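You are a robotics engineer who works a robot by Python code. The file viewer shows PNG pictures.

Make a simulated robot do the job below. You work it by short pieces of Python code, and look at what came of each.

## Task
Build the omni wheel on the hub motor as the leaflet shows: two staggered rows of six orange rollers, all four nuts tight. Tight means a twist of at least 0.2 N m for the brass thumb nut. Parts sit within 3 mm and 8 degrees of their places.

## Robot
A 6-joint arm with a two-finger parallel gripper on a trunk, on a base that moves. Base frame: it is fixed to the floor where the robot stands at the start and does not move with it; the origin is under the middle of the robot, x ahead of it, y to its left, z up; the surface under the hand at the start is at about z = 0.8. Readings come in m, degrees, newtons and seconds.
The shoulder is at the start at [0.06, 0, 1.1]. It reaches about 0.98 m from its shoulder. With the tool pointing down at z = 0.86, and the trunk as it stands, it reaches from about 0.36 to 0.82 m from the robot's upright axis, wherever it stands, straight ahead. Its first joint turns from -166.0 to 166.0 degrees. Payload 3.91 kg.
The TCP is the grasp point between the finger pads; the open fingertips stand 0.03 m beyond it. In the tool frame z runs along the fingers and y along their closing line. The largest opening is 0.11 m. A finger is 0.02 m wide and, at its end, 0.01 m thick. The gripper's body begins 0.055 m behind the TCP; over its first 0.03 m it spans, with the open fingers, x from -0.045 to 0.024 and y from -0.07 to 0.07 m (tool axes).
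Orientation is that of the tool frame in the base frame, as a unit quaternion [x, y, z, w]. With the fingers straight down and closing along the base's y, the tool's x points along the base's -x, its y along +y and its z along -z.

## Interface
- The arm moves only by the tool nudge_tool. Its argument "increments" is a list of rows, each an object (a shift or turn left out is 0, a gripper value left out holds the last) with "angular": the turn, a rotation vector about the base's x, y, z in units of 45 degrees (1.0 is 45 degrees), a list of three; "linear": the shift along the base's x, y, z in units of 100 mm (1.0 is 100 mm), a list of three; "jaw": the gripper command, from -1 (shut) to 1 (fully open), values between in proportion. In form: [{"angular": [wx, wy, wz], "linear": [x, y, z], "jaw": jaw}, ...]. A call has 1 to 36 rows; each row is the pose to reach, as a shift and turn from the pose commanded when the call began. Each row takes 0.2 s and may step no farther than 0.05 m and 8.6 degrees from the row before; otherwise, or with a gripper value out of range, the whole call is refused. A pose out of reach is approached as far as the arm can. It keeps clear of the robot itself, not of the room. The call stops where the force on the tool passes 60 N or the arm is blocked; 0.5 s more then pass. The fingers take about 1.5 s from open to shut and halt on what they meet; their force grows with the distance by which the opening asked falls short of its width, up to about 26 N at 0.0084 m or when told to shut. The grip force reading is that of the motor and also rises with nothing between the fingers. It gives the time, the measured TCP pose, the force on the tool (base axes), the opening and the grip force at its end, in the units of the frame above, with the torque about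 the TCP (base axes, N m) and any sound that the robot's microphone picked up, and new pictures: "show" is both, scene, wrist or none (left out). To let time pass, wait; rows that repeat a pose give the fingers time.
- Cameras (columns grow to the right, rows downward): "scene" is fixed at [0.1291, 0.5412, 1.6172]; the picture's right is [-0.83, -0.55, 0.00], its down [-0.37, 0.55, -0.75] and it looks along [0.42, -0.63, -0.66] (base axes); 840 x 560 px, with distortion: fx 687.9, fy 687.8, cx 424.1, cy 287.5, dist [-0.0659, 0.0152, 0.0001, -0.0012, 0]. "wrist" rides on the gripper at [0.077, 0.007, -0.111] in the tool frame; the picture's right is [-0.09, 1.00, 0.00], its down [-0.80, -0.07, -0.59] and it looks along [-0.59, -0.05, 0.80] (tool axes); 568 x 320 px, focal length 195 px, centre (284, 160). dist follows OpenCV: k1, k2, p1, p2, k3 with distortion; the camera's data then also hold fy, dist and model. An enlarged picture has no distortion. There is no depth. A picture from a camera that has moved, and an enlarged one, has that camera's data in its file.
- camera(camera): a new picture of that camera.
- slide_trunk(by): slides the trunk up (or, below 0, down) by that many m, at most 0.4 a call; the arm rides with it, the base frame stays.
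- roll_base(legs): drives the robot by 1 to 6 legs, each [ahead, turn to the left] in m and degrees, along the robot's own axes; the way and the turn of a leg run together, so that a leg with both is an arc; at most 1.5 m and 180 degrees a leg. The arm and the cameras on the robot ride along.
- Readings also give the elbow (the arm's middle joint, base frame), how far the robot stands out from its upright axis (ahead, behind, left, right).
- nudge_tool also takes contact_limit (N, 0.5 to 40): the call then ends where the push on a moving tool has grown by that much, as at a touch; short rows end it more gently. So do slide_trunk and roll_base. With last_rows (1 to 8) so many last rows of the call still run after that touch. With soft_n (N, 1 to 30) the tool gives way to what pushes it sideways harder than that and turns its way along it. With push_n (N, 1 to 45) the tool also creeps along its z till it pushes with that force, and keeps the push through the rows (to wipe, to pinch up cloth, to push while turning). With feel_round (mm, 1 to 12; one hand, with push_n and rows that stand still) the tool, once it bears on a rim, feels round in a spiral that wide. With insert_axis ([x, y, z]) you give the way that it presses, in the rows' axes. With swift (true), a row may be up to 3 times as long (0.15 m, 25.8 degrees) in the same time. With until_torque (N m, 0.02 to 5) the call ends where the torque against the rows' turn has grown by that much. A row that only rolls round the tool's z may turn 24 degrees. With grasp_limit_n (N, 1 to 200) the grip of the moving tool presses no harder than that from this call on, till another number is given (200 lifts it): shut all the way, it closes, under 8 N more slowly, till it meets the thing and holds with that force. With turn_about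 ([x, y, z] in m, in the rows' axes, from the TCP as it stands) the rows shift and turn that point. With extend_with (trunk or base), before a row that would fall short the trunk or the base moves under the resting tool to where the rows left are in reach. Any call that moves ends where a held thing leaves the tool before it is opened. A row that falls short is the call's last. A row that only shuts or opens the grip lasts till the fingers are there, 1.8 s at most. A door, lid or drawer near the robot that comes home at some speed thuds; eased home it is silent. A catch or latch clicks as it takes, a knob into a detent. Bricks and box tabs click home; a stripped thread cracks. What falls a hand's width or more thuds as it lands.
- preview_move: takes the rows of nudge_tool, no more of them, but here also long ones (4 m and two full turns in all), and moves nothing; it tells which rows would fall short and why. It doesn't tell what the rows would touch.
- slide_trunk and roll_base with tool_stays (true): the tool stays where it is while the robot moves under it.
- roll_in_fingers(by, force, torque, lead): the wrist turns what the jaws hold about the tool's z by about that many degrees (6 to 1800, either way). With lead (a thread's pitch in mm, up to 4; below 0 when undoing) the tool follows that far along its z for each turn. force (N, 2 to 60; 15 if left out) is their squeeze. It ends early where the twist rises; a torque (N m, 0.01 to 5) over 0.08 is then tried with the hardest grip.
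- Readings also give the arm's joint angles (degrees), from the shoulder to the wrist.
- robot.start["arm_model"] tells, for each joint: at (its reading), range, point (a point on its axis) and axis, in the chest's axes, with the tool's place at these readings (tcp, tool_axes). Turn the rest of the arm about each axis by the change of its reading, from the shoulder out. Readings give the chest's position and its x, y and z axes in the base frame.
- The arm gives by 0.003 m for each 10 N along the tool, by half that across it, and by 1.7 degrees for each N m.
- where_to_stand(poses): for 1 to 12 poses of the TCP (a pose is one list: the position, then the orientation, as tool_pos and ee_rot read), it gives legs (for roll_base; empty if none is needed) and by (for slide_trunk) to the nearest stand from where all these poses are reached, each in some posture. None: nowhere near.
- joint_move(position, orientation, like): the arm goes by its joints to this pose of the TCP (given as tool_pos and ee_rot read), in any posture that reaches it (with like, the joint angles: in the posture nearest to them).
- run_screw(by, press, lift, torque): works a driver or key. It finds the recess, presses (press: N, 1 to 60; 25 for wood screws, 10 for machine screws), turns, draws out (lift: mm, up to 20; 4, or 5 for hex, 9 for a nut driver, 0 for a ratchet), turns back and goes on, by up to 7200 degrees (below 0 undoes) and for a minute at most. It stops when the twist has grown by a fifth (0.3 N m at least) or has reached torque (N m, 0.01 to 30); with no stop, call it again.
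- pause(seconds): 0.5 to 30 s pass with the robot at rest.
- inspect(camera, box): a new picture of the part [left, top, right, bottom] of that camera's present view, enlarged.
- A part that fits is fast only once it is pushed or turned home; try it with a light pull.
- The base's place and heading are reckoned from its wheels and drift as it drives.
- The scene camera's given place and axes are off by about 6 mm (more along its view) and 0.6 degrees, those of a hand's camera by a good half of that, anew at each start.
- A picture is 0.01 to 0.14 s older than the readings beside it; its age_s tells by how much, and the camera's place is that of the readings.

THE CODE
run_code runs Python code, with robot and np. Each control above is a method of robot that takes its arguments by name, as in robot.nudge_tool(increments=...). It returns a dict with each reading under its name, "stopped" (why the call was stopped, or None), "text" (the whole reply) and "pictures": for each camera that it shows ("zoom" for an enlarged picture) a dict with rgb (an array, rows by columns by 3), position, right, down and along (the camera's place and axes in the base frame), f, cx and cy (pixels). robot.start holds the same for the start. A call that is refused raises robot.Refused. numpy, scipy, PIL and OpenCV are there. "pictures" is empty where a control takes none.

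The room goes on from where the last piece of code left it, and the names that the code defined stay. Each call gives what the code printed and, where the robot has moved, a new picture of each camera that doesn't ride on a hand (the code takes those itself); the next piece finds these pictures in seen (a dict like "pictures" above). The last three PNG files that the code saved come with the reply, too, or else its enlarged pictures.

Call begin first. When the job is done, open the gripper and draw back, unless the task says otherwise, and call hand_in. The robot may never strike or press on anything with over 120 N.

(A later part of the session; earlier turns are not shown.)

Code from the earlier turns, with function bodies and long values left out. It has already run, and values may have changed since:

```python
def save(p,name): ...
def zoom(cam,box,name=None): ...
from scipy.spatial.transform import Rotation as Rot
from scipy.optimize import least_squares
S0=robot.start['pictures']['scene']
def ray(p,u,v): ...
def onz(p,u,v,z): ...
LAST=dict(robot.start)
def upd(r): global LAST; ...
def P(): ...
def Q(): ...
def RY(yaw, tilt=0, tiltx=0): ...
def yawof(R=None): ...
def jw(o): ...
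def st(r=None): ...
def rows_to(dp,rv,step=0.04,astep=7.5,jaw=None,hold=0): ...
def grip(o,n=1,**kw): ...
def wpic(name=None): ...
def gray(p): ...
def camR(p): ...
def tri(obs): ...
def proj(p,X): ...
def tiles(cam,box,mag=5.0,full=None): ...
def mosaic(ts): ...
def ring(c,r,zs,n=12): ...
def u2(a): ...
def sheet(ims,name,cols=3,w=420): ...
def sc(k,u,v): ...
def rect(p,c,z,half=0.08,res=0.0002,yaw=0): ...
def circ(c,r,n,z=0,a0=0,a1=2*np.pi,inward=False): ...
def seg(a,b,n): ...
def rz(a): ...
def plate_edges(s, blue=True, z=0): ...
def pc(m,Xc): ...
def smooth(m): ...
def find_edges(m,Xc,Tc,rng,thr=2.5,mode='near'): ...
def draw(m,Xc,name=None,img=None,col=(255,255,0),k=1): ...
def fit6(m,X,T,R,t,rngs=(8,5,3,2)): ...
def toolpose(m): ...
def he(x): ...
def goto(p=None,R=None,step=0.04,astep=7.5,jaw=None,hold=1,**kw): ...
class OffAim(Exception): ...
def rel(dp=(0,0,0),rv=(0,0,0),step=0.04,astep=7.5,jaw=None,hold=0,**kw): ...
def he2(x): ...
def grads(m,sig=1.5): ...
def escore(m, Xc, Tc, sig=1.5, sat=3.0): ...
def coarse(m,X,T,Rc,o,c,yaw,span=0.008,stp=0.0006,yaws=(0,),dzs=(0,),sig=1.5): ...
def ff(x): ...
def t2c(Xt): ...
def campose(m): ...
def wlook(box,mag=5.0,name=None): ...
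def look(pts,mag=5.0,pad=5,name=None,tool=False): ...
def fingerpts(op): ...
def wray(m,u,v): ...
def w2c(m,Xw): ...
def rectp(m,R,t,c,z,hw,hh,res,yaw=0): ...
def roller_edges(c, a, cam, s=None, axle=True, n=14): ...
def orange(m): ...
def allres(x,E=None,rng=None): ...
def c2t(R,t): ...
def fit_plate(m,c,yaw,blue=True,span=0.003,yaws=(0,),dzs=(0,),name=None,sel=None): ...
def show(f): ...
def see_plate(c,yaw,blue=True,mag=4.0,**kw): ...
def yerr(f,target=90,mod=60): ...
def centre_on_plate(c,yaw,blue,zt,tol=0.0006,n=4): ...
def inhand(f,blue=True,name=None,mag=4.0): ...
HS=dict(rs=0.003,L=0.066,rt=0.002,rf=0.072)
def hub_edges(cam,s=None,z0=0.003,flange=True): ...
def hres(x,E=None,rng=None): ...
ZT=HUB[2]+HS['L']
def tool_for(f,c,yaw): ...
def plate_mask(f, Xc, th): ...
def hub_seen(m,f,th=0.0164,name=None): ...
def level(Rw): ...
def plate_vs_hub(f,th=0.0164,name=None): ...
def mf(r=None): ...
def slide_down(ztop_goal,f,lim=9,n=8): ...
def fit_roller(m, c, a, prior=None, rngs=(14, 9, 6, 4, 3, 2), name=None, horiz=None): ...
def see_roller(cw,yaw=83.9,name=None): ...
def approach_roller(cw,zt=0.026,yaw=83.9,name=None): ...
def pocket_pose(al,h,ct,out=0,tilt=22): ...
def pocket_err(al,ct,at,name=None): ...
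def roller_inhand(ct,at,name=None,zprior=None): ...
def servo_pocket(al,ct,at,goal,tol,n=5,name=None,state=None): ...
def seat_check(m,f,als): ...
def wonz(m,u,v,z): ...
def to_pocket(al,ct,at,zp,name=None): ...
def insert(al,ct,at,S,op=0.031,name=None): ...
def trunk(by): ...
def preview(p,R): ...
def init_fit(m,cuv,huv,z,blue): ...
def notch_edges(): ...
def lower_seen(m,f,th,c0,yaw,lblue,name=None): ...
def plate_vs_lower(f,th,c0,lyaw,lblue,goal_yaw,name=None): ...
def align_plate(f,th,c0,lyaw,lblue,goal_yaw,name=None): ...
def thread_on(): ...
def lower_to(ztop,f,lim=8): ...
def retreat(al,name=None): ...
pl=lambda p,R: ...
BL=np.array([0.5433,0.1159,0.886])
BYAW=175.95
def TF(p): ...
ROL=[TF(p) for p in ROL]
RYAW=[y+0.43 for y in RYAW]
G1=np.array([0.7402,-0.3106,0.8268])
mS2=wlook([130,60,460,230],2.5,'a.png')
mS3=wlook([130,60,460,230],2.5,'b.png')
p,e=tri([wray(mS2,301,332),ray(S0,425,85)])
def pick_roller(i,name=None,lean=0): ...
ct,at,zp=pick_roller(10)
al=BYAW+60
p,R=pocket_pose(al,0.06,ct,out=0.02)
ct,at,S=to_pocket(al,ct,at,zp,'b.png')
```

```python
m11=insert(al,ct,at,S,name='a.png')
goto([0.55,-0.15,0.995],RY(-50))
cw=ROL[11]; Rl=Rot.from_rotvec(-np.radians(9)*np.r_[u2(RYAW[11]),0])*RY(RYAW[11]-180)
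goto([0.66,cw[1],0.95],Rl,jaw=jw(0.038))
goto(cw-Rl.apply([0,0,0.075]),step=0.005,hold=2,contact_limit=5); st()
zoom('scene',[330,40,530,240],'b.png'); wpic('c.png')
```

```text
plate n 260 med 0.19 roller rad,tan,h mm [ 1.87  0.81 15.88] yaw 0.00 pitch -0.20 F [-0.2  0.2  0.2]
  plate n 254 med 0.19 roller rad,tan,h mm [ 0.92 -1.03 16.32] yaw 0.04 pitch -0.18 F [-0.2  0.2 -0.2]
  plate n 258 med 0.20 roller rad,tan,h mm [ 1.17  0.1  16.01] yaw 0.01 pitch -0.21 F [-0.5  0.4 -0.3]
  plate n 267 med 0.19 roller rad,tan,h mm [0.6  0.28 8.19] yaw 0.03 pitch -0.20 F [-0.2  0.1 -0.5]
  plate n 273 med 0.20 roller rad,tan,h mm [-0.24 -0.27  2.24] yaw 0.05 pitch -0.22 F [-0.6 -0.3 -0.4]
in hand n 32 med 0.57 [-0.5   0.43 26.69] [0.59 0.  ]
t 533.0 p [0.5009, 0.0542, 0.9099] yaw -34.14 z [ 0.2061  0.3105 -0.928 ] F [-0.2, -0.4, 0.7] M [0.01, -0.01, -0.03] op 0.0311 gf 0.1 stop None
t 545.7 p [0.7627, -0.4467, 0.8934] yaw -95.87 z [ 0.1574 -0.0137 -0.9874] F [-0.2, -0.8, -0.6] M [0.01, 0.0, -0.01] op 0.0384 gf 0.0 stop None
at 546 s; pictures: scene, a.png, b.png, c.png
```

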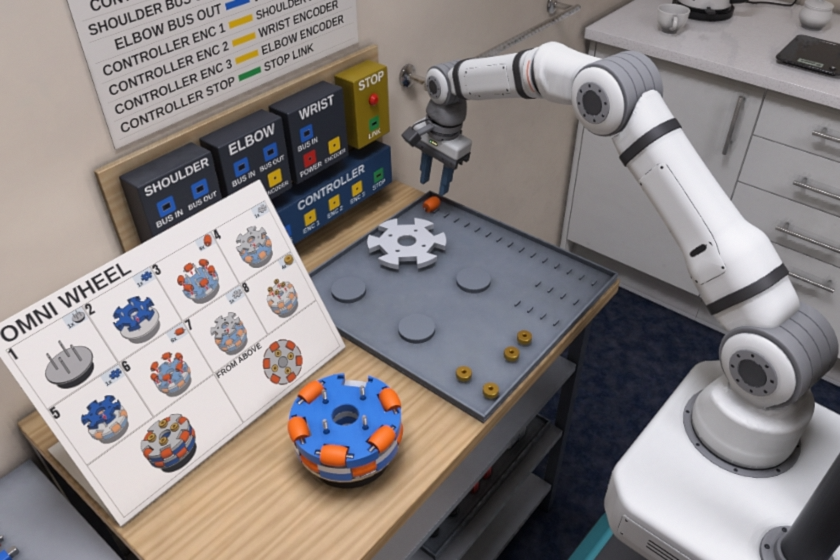

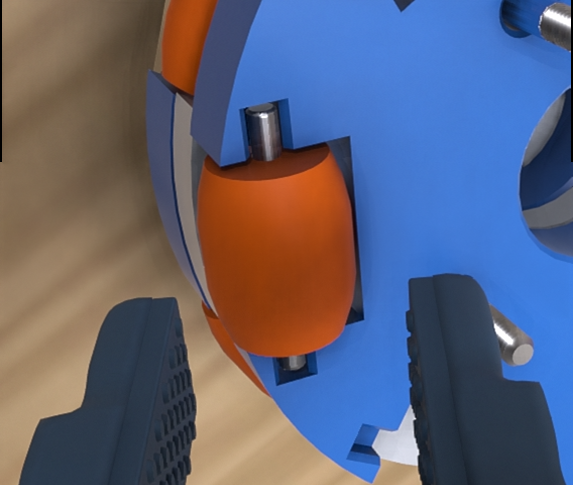

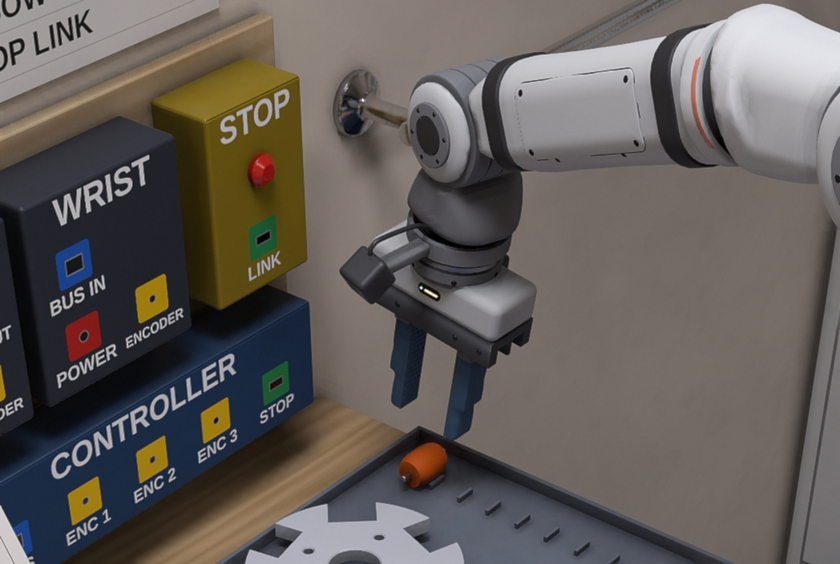

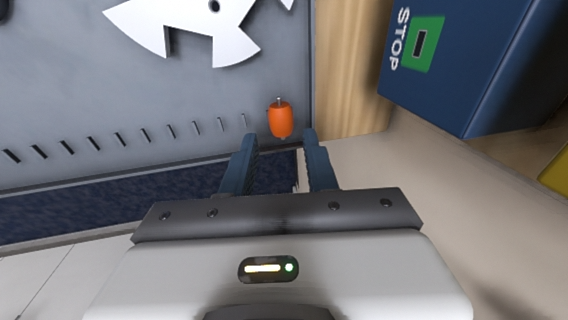

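```python
goto(cw-Rl.apply([0,0,0.054]),hold=2,step=0.005,contact_limit=5); assert not LAST['stopped']
ct,at=approach_roller(cw,yaw=RYAW[11]); zp=ct[2]+0.0003
grip(0.021,2); st(); assert 0.0225<LAST['opening']<0.027
rel(-Rl.apply([0,0,0.03]),step=0.01,hold=1)
ct,at,n=roller_inhand(ct,at,'a.png',zprior=zp); assert n>30
rel(-Rl.apply([0,0,0.02])); goto([0.66,cw[1],0.95],step=0.03)
al=BYAW+120
goto([0.55,-0.15,0.985],RY(-10))
p,R=pocket_pose(al,0.06,ct,out=0.02); print(preview([p[0],p[1],0.985],R)['text'])
ct,at,S=to_pocket(al,ct,at,zp,'b.png')
```

```text
roller n 57 med 0.37 world [ 0.7735 -0.4479  0.8191] yaw 84.3 tool mm [-0.09 -0.45 53.25] [ 1.    -0.003  0.001]
roller n 55 med 0.24 world [ 0.7738 -0.4468  0.819 ] yaw 84.4 tool mm [ 0.27  0.89 38.42] [ 1.    -0.005  0.001]
roller n 54 med 0.44 world [ 0.774  -0.4475  0.8182] yaw 83.9 tool mm [-0.6  -0.48 26.36] [1.    0.004 0.003]
roller n 55 med 0.51 world [ 0.7738 -0.4479  0.8189] yaw 84.0 tool mm [-0.79  0.51 25.92] [1.    0.001 0.003]
roller n 53 med 0.42 world [ 0.774  -0.4471  0.8188] yaw 84.4 tool mm [ 0.12  1.21 25.22] [ 1.    -0.004  0.002]
t 552.2 p [0.7695, -0.4474, 0.8448] yaw -95.70 z [ 0.1574 -0.0135 -0.9874] F [0.5, 0.8, 0.5] M [-0.03, 0.01, 0.01] op 0.024 gf 10.1 stop None
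in hand n 43 med 0.31 [ 0.21  0.35 25.36] [-1.02  0.02]
every row is in reach
[-28.0, 28.6, 0.0, 93.1, 24.5, 62.8, -18.1]
t 562.3 p [0.5777, 0.0451, 0.9279] yaw 25.66 z [-0.1586  0.3344 -0.929 ] F [-0.2, -0.1, 0.6] M [0.01, -0.03, 0.0] op 0.0244 gf 10.5 stop None
in hand n 47 med 0.43 [-0.04  0.36 26.05] [-0.59 -0.05]
  plate n 267 med 0.20 roller rad,tan,h mm [ 3.78  1.61 20.55] yaw 0.39 pitch 0.24 F [ 0.1 -0.2 -0.4]
at 562 s; pictures: scene, a.png, b.png
```

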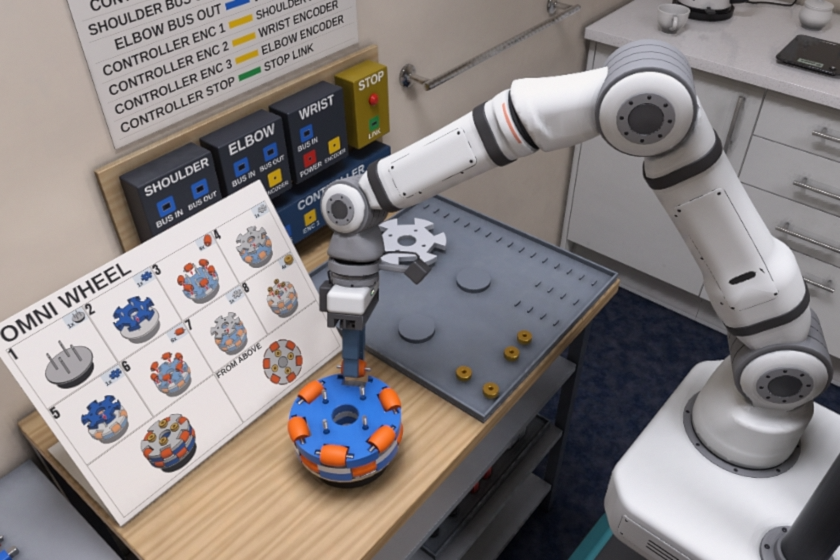

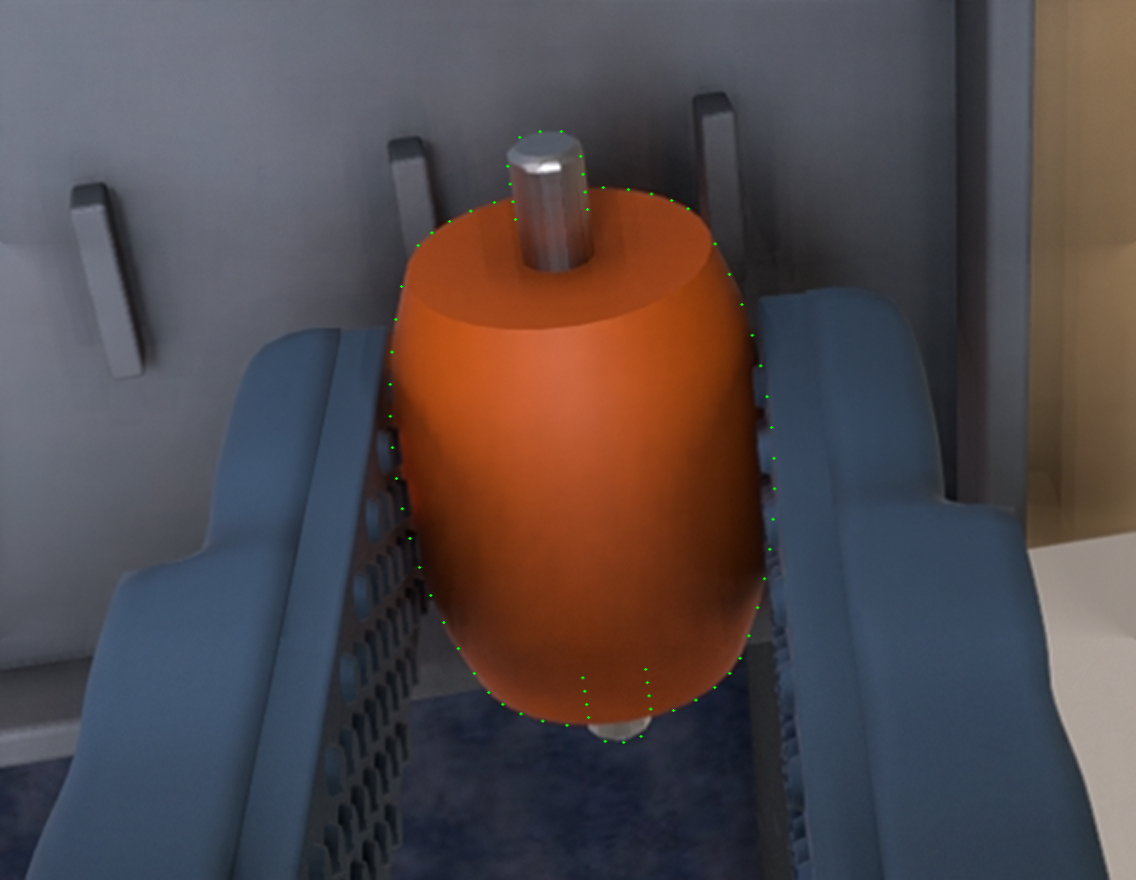

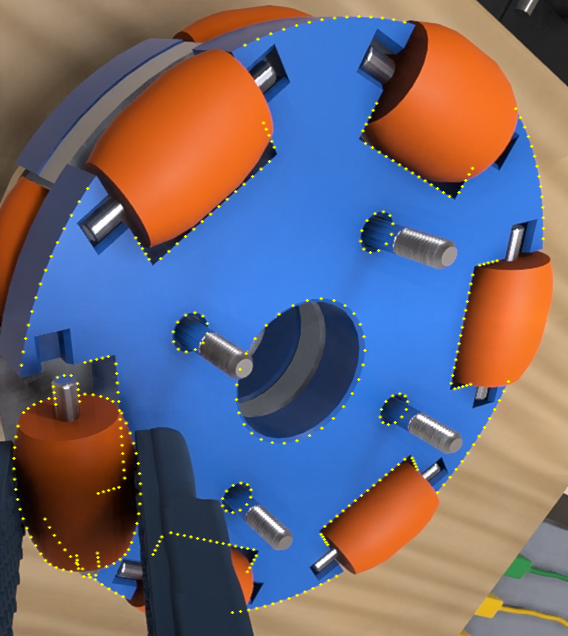

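```python
m12=insert(al,ct,at,S)
goto([0.555,0.105,0.99],RY(-34),jaw=1,hold=2)
m,f=see_plate(BL,BYAW,mag=5); show(f); save(m,'a.png'); BLm=[f['tw']]
zoom('scene',[280,360,420,490],'b.png')
goto([0.56,-0.12,0.99],RY(-24)); goto([0.68,G1[1],0.94],RY(-23.7)); goto([G1[0],G1[1],0.875],step=0.02,hold=2); st()
m,f=see_plate(G1,6.27,False); show(f); assert f['n']>280
m,f=centre_on_plate(G1,6.27,False,0.036)
r=rel((0,0,-0.0115),step=0.004,hold=2,contact_limit=6); st(); assert not r['stopped']
m,f=centre_on_plate(G1,6.27,False,0.0242,tol=0.0005); save(m,'c.png')
```

```text
plate n 265 med 0.20 roller rad,tan,h mm [ 1.67  0.83 16.06] yaw 0.36 pitch 0.25 F [-0.4  0.2 -0. ]
  plate n 264 med 0.21 roller rad,tan,h mm [ 0.78 -0.39 17.41] yaw 0.38 pitch 0.27 F [ 0.3 -0.2 -0.6]
  plate n 278 med 0.21 roller rad,tan,h mm [ 1.1  -0.29  7.92] yaw 0.37 pitch 0.23 F [-0.1 -0.2 -0.1]
  plate n 275 med 0.20 roller rad,tan,h mm [ 1.13 -0.27  7.95] yaw 0.37 pitch 0.24 F [-0.7 -0.2  0.3]
  plate n 266 med 0.20 roller rad,tan,h mm [ 0.06 -0.25  7.57] yaw 0.37 pitch 0.26 F [-0.2 -0.5 -0. ]
  plate n 279 med 0.19 roller rad,tan,h mm [0.17 0.23 2.19] yaw 0.36 pitch 0.27 F [-0.2 -0.  -0.6]
in hand n 36 med 0.40 [-0.1   0.39 26.12] [-0.95 -0.02]
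t 569.9 p [0.5748, 0.0483, 0.9096] yaw 25.66 z [-0.1586  0.3344 -0.929 ] F [0.2, 0.0, -0.2] M [0.03, 0.01, -0.02] op 0.0314 gf 0.0 stop None
n 302 med 0.19 world [0.5433 0.1155 0.8857] [-1.0000e-02 -6.0000e-02  1.7591e+02] tool mm [ 16.15   1.14 104.16] [ 1.5000e-01 -1.4000e-01 -1.4993e+02]
t 580.4 p [0.7418, -0.3103, 0.8755] yaw -23.65 z [ 0.0015 -0.0024 -1.    ] F [-0.3, -0.4, -0.6] M [0.0, -0.01, 0.0] op 0.1101 gf 0.1 stop None
n 349 med 0.11 world [ 0.7406 -0.3108  0.827 ] [-0.04 -0.07  6.34] tool mm [ 0.51 -0.76 48.15] [8.000e-02 1.000e-02 3.004e+01]
n 351 med 0.11 world [ 0.7406 -0.3108  0.827 ] [-0.03 -0.07  6.34] tool mm [ 0.51 -0.76 48.15] [8.000e-02 1.000e-02 3.004e+01]
n 337 med 0.11 world [ 0.7398 -0.3108  0.8268] [ 0.   -0.03  6.36] tool mm [-0.79  0.21 35.46] [ 0.09  0.   30.05]
n 346 med 0.12 world [ 0.7402 -0.3107  0.827 ] [0.06 0.04 6.33] tool mm [ 0.27  0.75 36.32] [ 0.1   0.05 30.05]
n 338 med 0.11 world [ 0.7404 -0.3111  0.8272] [ 0.02 -0.05  6.31] tool mm [-0.52  0.08 35.87] [1.000e-01 2.000e-02 3.005e+01]
t 583.9 p [0.7408, -0.3103, 0.8515] yaw -23.65 z [ 0.0015 -0.0024 -1.    ] F [0.6, -0.3, -0.6] M [0.01, 0.0, -0.02] op 0.1101 gf 0.1 stop None
n 329 med 0.13 world [ 0.7397 -0.3108  0.8268] [-0.02 -0.03  6.29] tool mm [ 0.23 -0.36 25.29] [ 0.1   0.05 30.05]
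n 323 med 0.14 world [ 0.7399 -0.3102  0.8277] [-0.07 -0.03  6.31] tool mm [-0.13  0.45 23.95] [ 0.1   0.06 30.05]
at 585 s; pictures: scene, a.png, b.png, c.png
```

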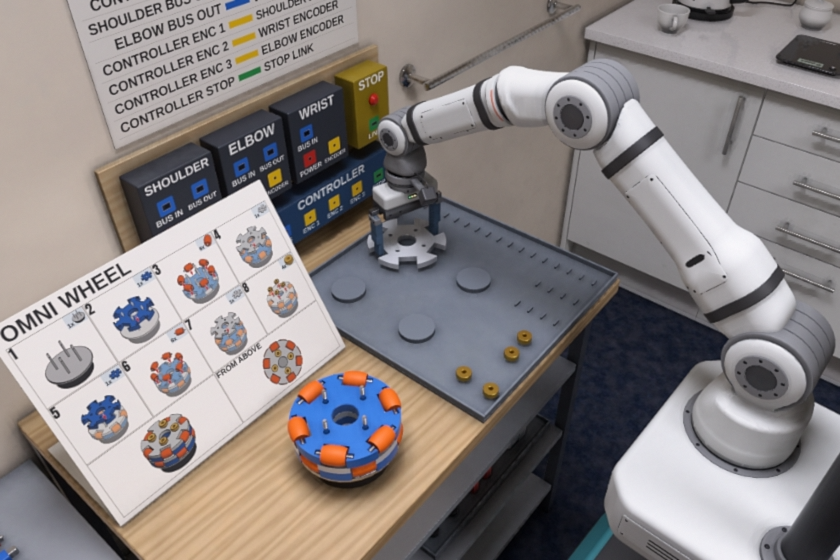

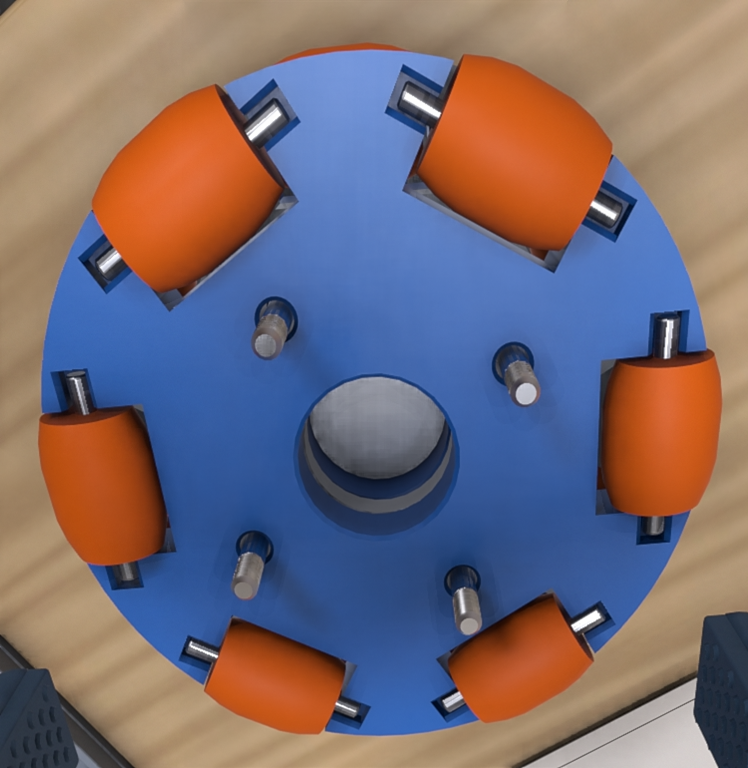

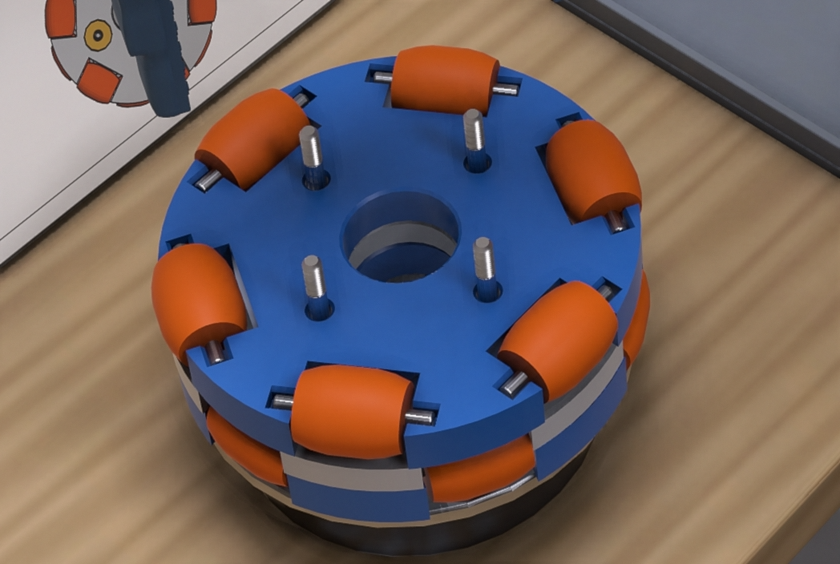

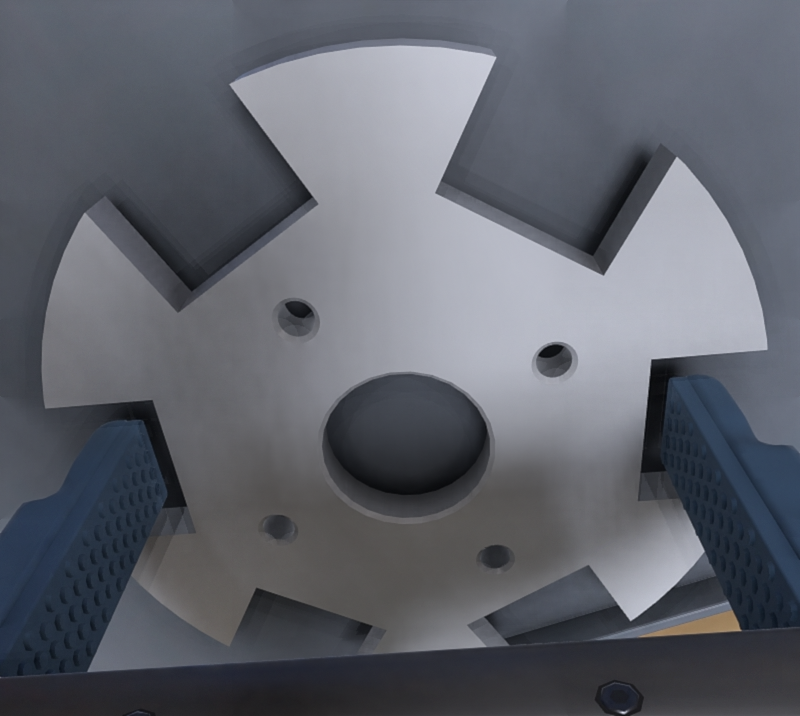

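```python
grip(0.085,2); st()
rel((0,0,0.012),step=0.004,hold=2); st()
m,fh=inhand(f,False); show(fh); assert abs(fh['tt'][2]-f['tt'][2])<0.001
rel((-0.005,0,0.035),step=0.012); goto([0.62,-0.26,0.96],step=0.03)
BL=np.array([0.5433,0.1157,0.886]); BYAW=175.93
p,R=tool_for(fh,[BL[0],BL[1],ZT+0.011+0.03],BYAW-180); print(p,yawof(R))
goto([0.545,-0.08,0.985],R,step=0.03); goto([p[0],p[1],0.985],R,step=0.03); goto(p,R,hold=2); st()
d,e,gap,fh=align_plate(fh,0.011,BL,BYAW,True,BYAW,'a.png')
zoom('scene',[270,340,430,490],'b.png')
```

```text
t 585.6 p [0.7397, -0.3101, 0.8511] yaw -23.65 z [ 0.0015 -0.0024 -1.    ] F [0.0, -0.4, 0.0] M [0.0, 0.01, 0.0] op 0.0998 gf 25.7 stop None
t 586.7 p [0.7395, -0.3104, 0.863] yaw -23.65 z [ 0.0015 -0.0024 -1.    ] F [-0.9, -0.1, -1.2] M [0.02, 0.0, 0.0] op 0.0998 gf 26.2 stop None
n 310 med 0.14 world [ 0.7394 -0.3099  0.8389] [-0.07  0.04  6.35] tool mm [ 0.1   0.34 23.65] [ 0.08  0.05 30.03]
[0.54317567 0.11539605 0.97429365] -34.102748485594006
t 593.9 p [0.5434, 0.115, 0.9744] yaw -34.30 z [ 1.0e-04 -6.3e-03 -1.0e+00] F [0.2, -0.3, -1.3] M [0.0, 0.02, -0.01] op 0.0998 gf 26.2 stop None
lower [0.5435 0.1155 0.8864] 94 0.21 d mm [ -0.19   0.25 -64.19] by readings [ -0.4    0.44 -64.6 ] rot [ 0.31 -0.13  0.17] gap 29.6
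lower [0.5433 0.1165 0.8861] 78 0.12 d mm [ -0.57  -1.14 -46.97] by readings [ -0.61  -1.95 -47.09] rot [-0.38 -0.    0.26] gap 12.3
lower [0.5429 0.1154 0.8864] 65 0.12 d mm [  0.47   0.43 -39.56] by readings [  0.84   0.68 -39.99] rot [-0.1  -0.11  0.01] gap 4.9
at 596 s; pictures: scene, a.png, b.png
```

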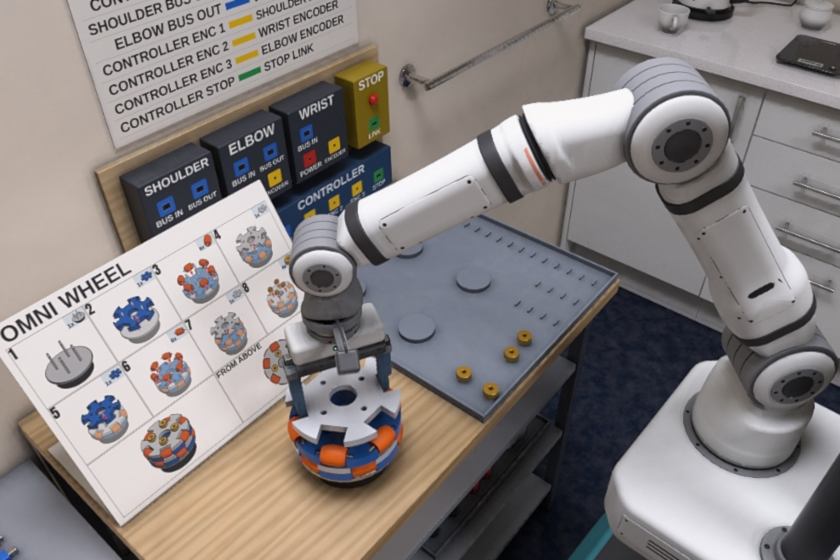

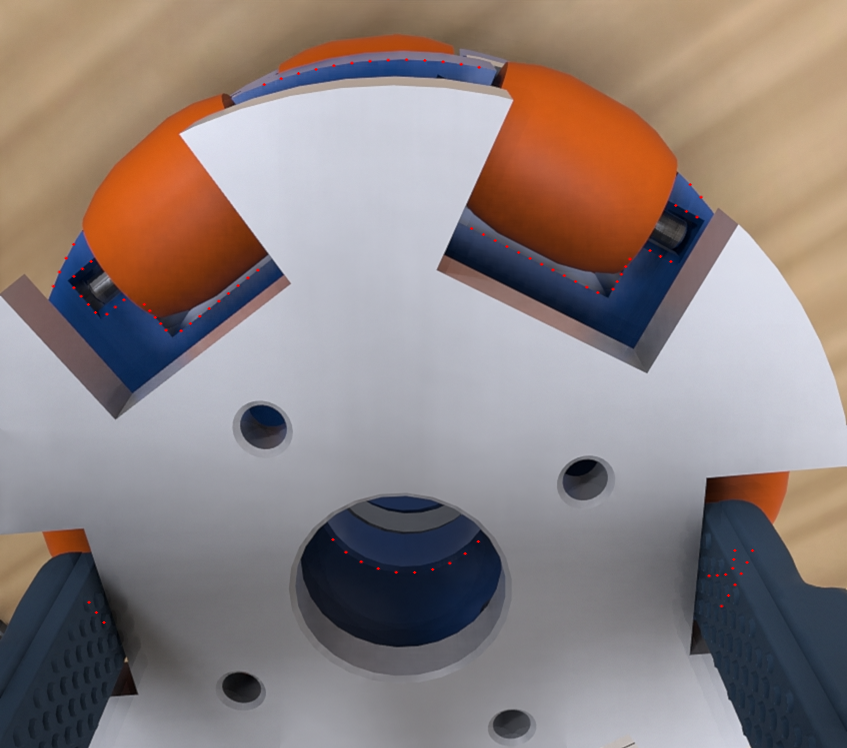

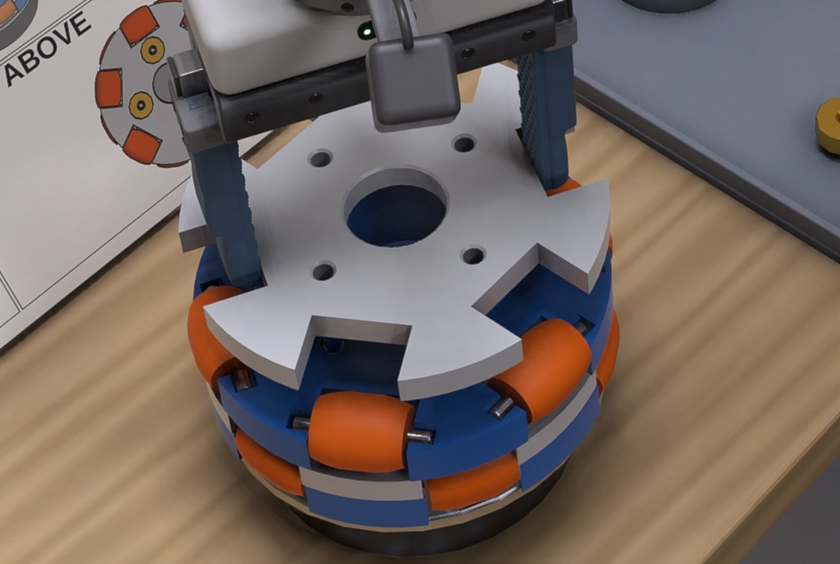

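```python
rel((0.0002,0.0002,0))
thread_on()
if not LAST['stopped']:
    r=rel((0,0,-0.005),step=0.001,hold=2,contact_limit=4); st(); print(mf())
m,f=inhand(fh,False); show(f); save(m,'a.png')
zoom('scene',[280,360,420,490],'b.png')
```

```text
t 597.4 p [0.5432, 0.1148, 0.9438] yaw -34.19 z [-1.9e-03  6.0e-04 -1.0e+00] F [0.1, -0.8, -1.3] M [0.01, 0.02, -0.03] op 0.0998 gf 25.9 stop None
[-0.15  0.04 -1.75]
t 598.8 p [0.5434, 0.1155, 0.9392] yaw -34.19 z [-1.9e-03  6.0e-04 -1.0e+00] F [0.5, -0.2, -1.4] M [-0.02, -0.01, 0.03] op 0.0998 gf 26.5 stop None
[ 0.23 -0.05 -1.8 ]
t 600.2 p [0.5429, 0.1163, 0.9323] yaw -34.19 z [-1.9e-03  6.0e-04 -1.0e+00] F [0.0, 0.1, -0.9] M [-0.01, 0.02, 0.01] op 0.0998 gf 25.9 stop None
[-0.18 -0.3  -1.19]
t 601.8 p [0.5421, 0.1148, 0.9255] yaw -34.19 z [-1.9e-03  6.0e-04 -1.0e+00] F [1.5, 1.8, -1.6] M [0.05, -0.03, 0.0] op 0.0998 gf 25.8 stop None
[ 1.43  1.5  -1.95]
n 316 med 0.12 world [0.5424 0.1153 0.9023] [ 0.14  0.1  -4.12] tool mm [ 0.09  0.35 23.64] [ 0.06  0.05 30.03]
at 602 s; pictures: scene, a.png, b.png
```

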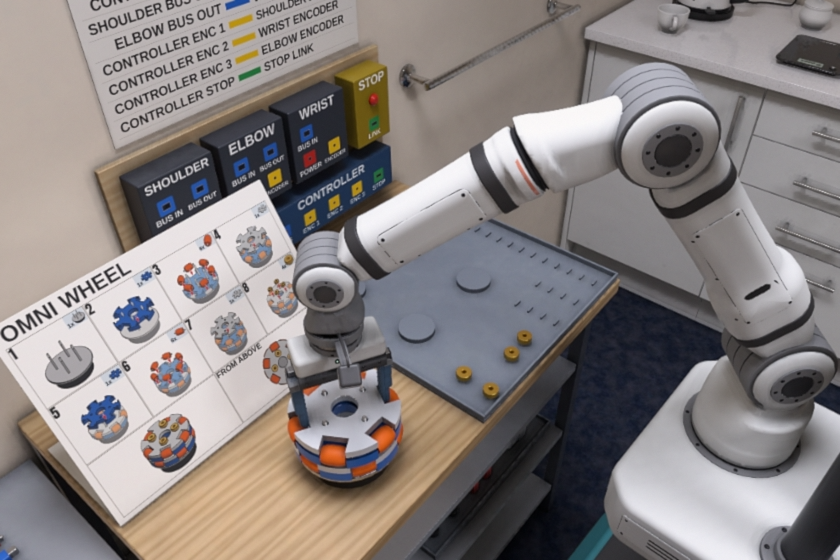

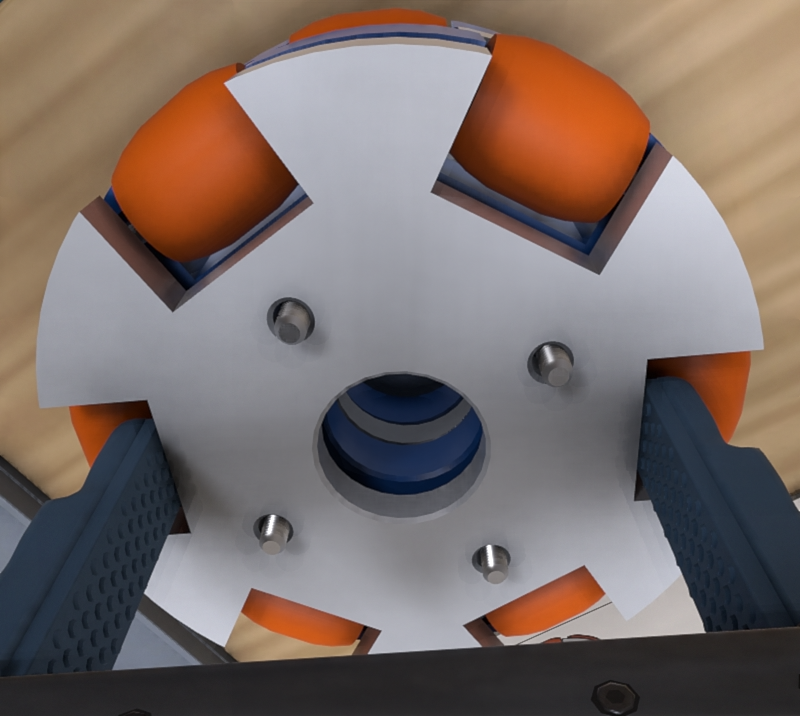

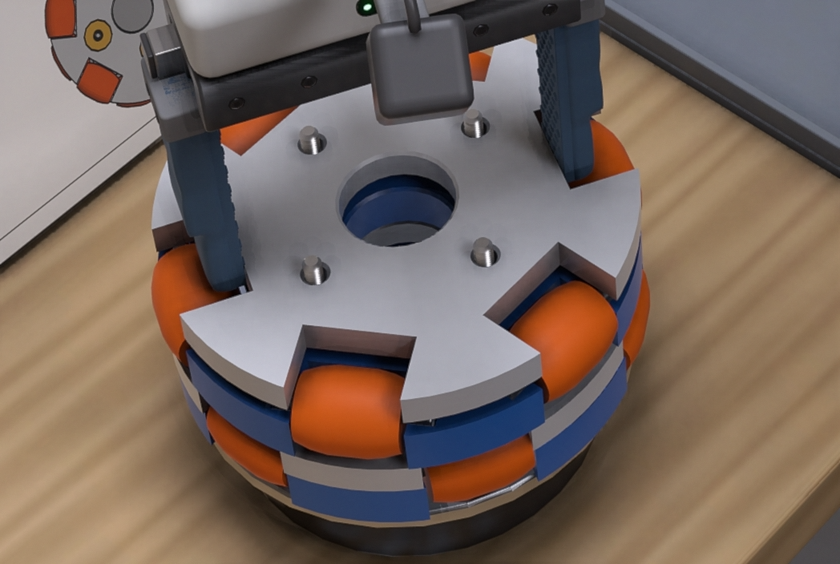

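```python
grip(0.104,2); st()
rel((0,0,0.015),step=0.005,contact_limit=6); grip(0.11)
GL2=BL+[0,0,0.011]; VS=[]
for yaw in(-34,50):
    c=GL2[:2]-0.02*u2(yaw)
    goto([c[0],c[1],0.965],RY(yaw),step=0.03,hold=2)
    m,f=see_plate(GL2,BYAW,False,mag=5,dzs=(0,.002,.004)); show(f); VS.append((m,f))
save(VS[0][0],'a.png')
zoom('scene',[280,360,420,490],'b.png')
# studs relative to the top plate
def stud_fit(views):
    x=np.r_[0.013,0,0,0.0]
    def ed(x,f):
        s=dict(HS,L=x[0]);R=f['R']*rz(x[3]);t=f['t']+f['R'].apply([x[1],x[2],0])
        Xh,Th=hub_edges(R.inv().apply(-t),s,z0=0.002,flange=False);return R.apply(Xh)+t,R.apply(Th)
    for rng in(6,4,3,2):
        E=[find_edges(m,*ed(x,f),rng,thr=4) for m,f in views]
        s=least_squares(lambda x:np.concatenate([((pc(m,ed(x,f)[0])-q)*n).sum(1)[ok] for (m,f),(q,n,ok) in zip(views,E)]),x,loss='cauchy',f_scale=.5,x_scale=[1e-3]*3+[1]);x=s.x
    return x,np.median(abs(s.fun))
print(stud_fit(VS))
goto([0.50,-0.02,0.985],RY(0)); goto([0.455,-0.15,0.90],RY(0),hold=2); st(); print(LAST['joint angles'])
mN=wlook([170,20,400,150],5,'c.png')
```

```text
t 602.8 p [0.5423, 0.1148, 0.9253] yaw -34.19 z [-1.9e-03  6.0e-04 -1.0e+00] F [0.0, -0.1, 0.0] M [0.01, 0.01, 0.01] op 0.1038 gf 0.0 stop None
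n 361 med 0.11 world [0.5432 0.1154 0.8963] [7.000e-02 0.000e+00 1.759e+02] tool mm [-19.38  -0.85  68.37] [ 5.000e-02 -3.000e-02 -1.499e+02]
n 349 med 0.11 world [0.5428 0.1147 0.8968] [-0.0000e+00  3.0000e-02  1.7591e+02] tool mm [-18.02   0.27  68.15] [-0.0000e+00 -8.0000e-02  1.2605e+02]
(array([ 1.24525457e-02,  4.54833913e-05, -4.79587616e-04, -6.94717528e-02]), np.float64(0.21202061799215466))
t 612.1 p [0.4544, -0.1485, 0.8997] yaw 0.00 z [-0.002 -0.004 -1.   ] F [-0.9, -0.1, 0.2] M [-0.01, 0.03, -0.03] op 0.1098 gf 0.1 stop None
[-19.0, 9.4, 0.0, 129.5, -0.2, 41.3, 10.9]
at 612 s; pictures: scene, a.png, b.png, c.png
```

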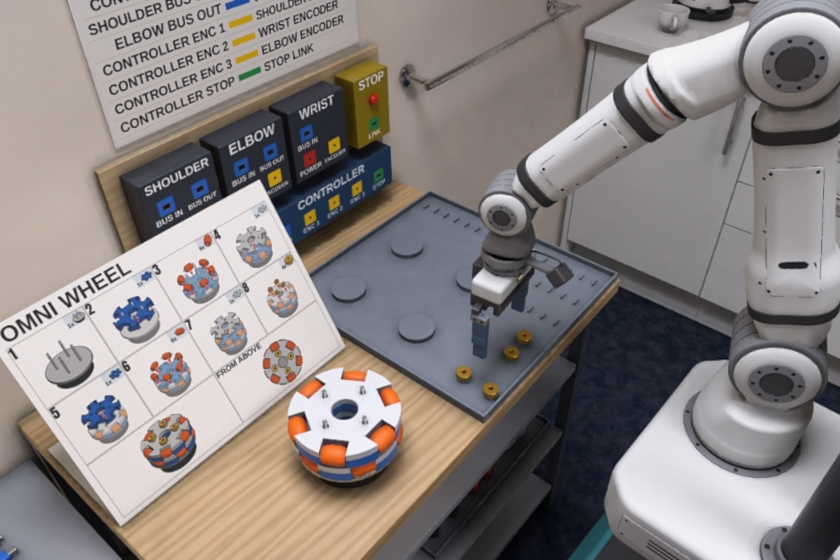

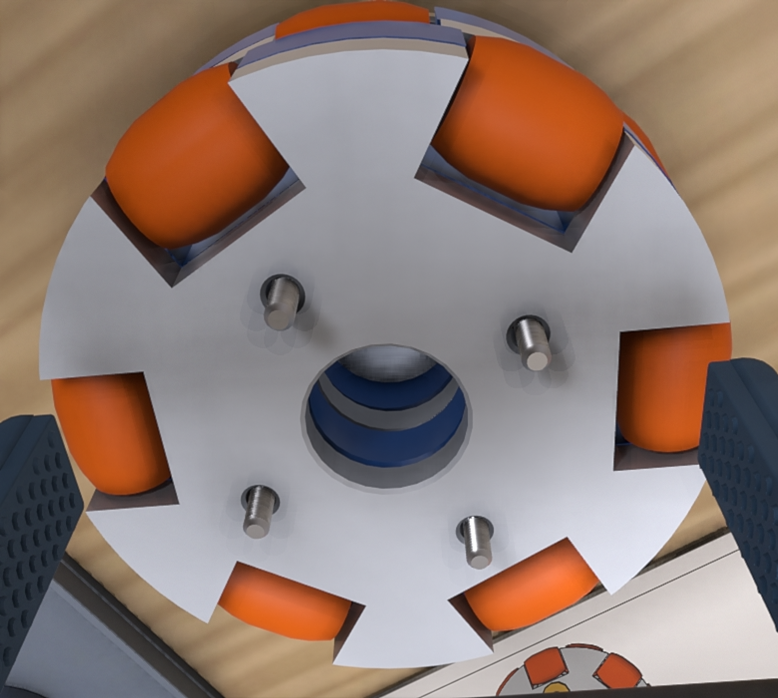

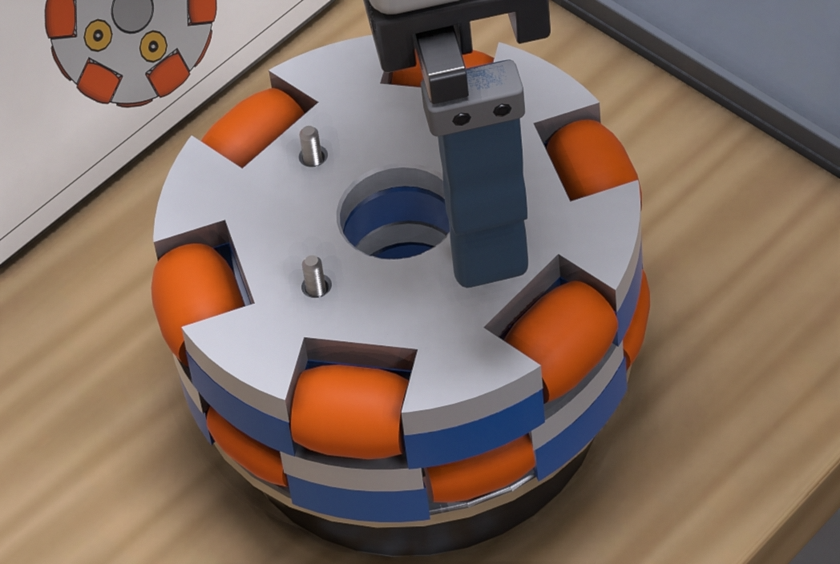

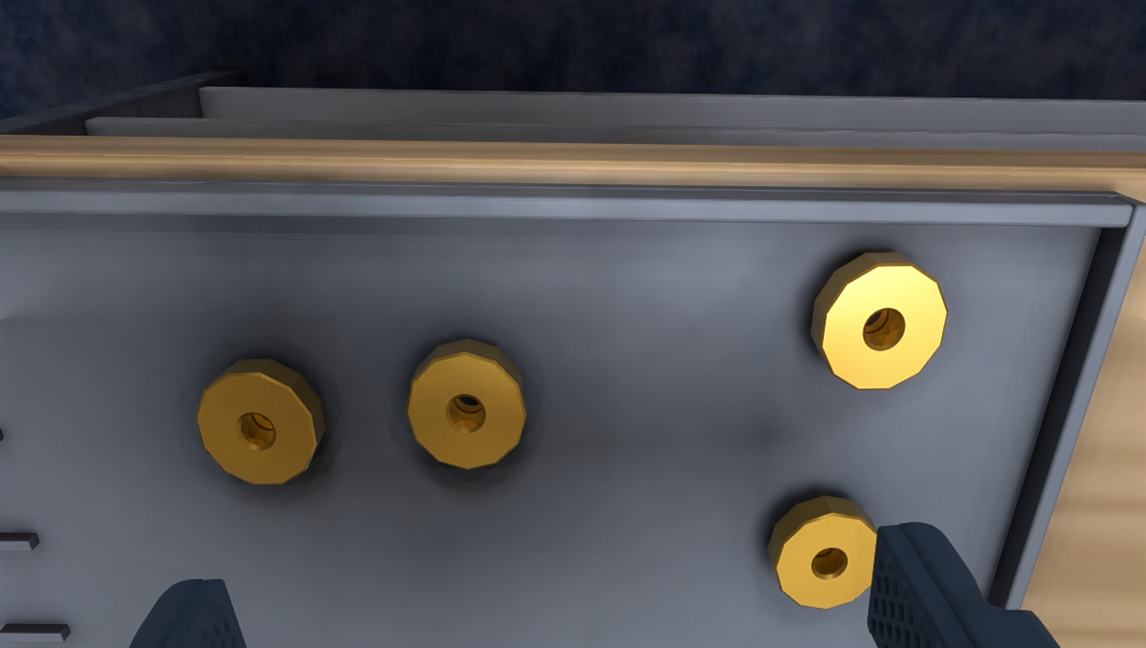

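```python
goto([0.455,-0.17,0.90],RY(-80),hold=2); st()
NUT=[wonz(mN,u,v,0.816) for u,v in[(829,563),(884,329),(466,412),(256,431)]]; print(np.round(NUT,4))
mN2=look(np.vstack([ring(c,0.02,[0.805,0.817]) for c in NUT]),5,name='a.png')
NS=dict(r=0.0128,h=0.012,hr=0.004,ch=0.0004)
def nut_edges(cam,s=None,bottom=True):
    # nut frame: origin at the top face's centre, a flat faces +x
    s=NS if s is None else s; Xs=[];Ts=[]
    ap=s['r']; hw=ap*np.tan(np.pi/12)*0.75
    for k in range(12):
        R=rz(30*k); c=R.inv().apply(cam); facing=c[0]>ap
        if facing:
            p,t=seg((ap-s['ch']/2,-hw,-s['ch']/2),(ap-s['ch']/2,hw,-s['ch']/2),3);Xs.append(R.apply(p));Ts.append(R.apply(t))
            if bottom and (c[0]-ap)/c[2]>0.08: p,t=seg((ap,-hw,-s['h']+s['ch']),(ap,hw,-s['h']+s['ch']),3);Xs.append(R.apply(p));Ts.append(R.apply(t))
        else:
            p,t=seg((ap,-hw,-s['ch']),(ap,hw,-s['ch']),3);Xs.append(R.apply(p));Ts.append(R.apply(t))
    p,t=circ((0,0),s['hr'],20,0);Xs.append(p);Ts.append(t)
    return np.vstack(Xs),np.vstack(Ts)
obsN=[]
for c in NUT:
    row=[]
    for m in(mN,mN2):
        Rc,o=campose(m);best=(-1,)
        for r_ in(0.012,0.0125,0.013):
          for ya in range(0,30,3):
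            Xn,Tn=nut_edges(rz(ya).inv().apply(o-c),dict(NS,r=r_),False); b=coarse(m,Xn,Tn,Rc,o,c,ya,0.003,0.0004,sig=1.2)
            if b[0]>best[0]: best=b+(r_,)
        row.append(best); print(round(best[0],2),best[1].round(4),best[2:],end=' | ')
    uv=[pc(m,w2c(m,b[1]))[0] for m,b in zip((mN,mN2),row)]; print(tri([wray(m,*u) for m,u in zip((mN,mN2),uv)])); obsN.append(row)
```

```text
t 614.8 p [0.4571, -0.1707, 0.9007] yaw -80.18 z [-0.0041 -0.0018 -1.    ] F [0.0, 0.4, 0.1] M [0.03, -0.05, -0.03] op 0.1098 gf 0.1 stop None
[[ 0.4816 -0.0865  0.816 ]
 [ 0.429  -0.0792  0.816 ]
 [ 0.4385 -0.1657  0.816 ]
 [ 0.4387 -0.2112  0.816 ]]
0.95 [ 0.4818 -0.0867  0.816 ] (15, 0.012) | 1.0 [ 0.4806 -0.0895  0.816 ] (18, 0.012) | (array([ 0.479427  , -0.08860934,  0.82111698]), [0.0008, 0.0008])
1.0 [ 0.4292 -0.0794  0.816 ] (27, 0.012) | 0.83 [ 0.4276 -0.0822  0.816 ] (6, 0.0125) | (array([ 0.42783072, -0.08163005,  0.82159629]), [0.0007, 0.0007])
0.95 [ 0.4387 -0.1659  0.816 ] (6, 0.0125) | 0.91 [ 0.4375 -0.1687  0.816 ] (15, 0.0125) | (array([ 0.4374558 , -0.16584115,  0.82096398]), [0.0008, 0.0008])
0.94 [ 0.4385 -0.2106  0.816 ] (27, 0.0125) | 0.9 [ 0.4373 -0.2142  0.816 ] (24, 0.0125) | (array([ 0.43720814, -0.20949314,  0.82157467]), [0.001, 0.001])
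at 615 s; pictures: scene, a.png
```

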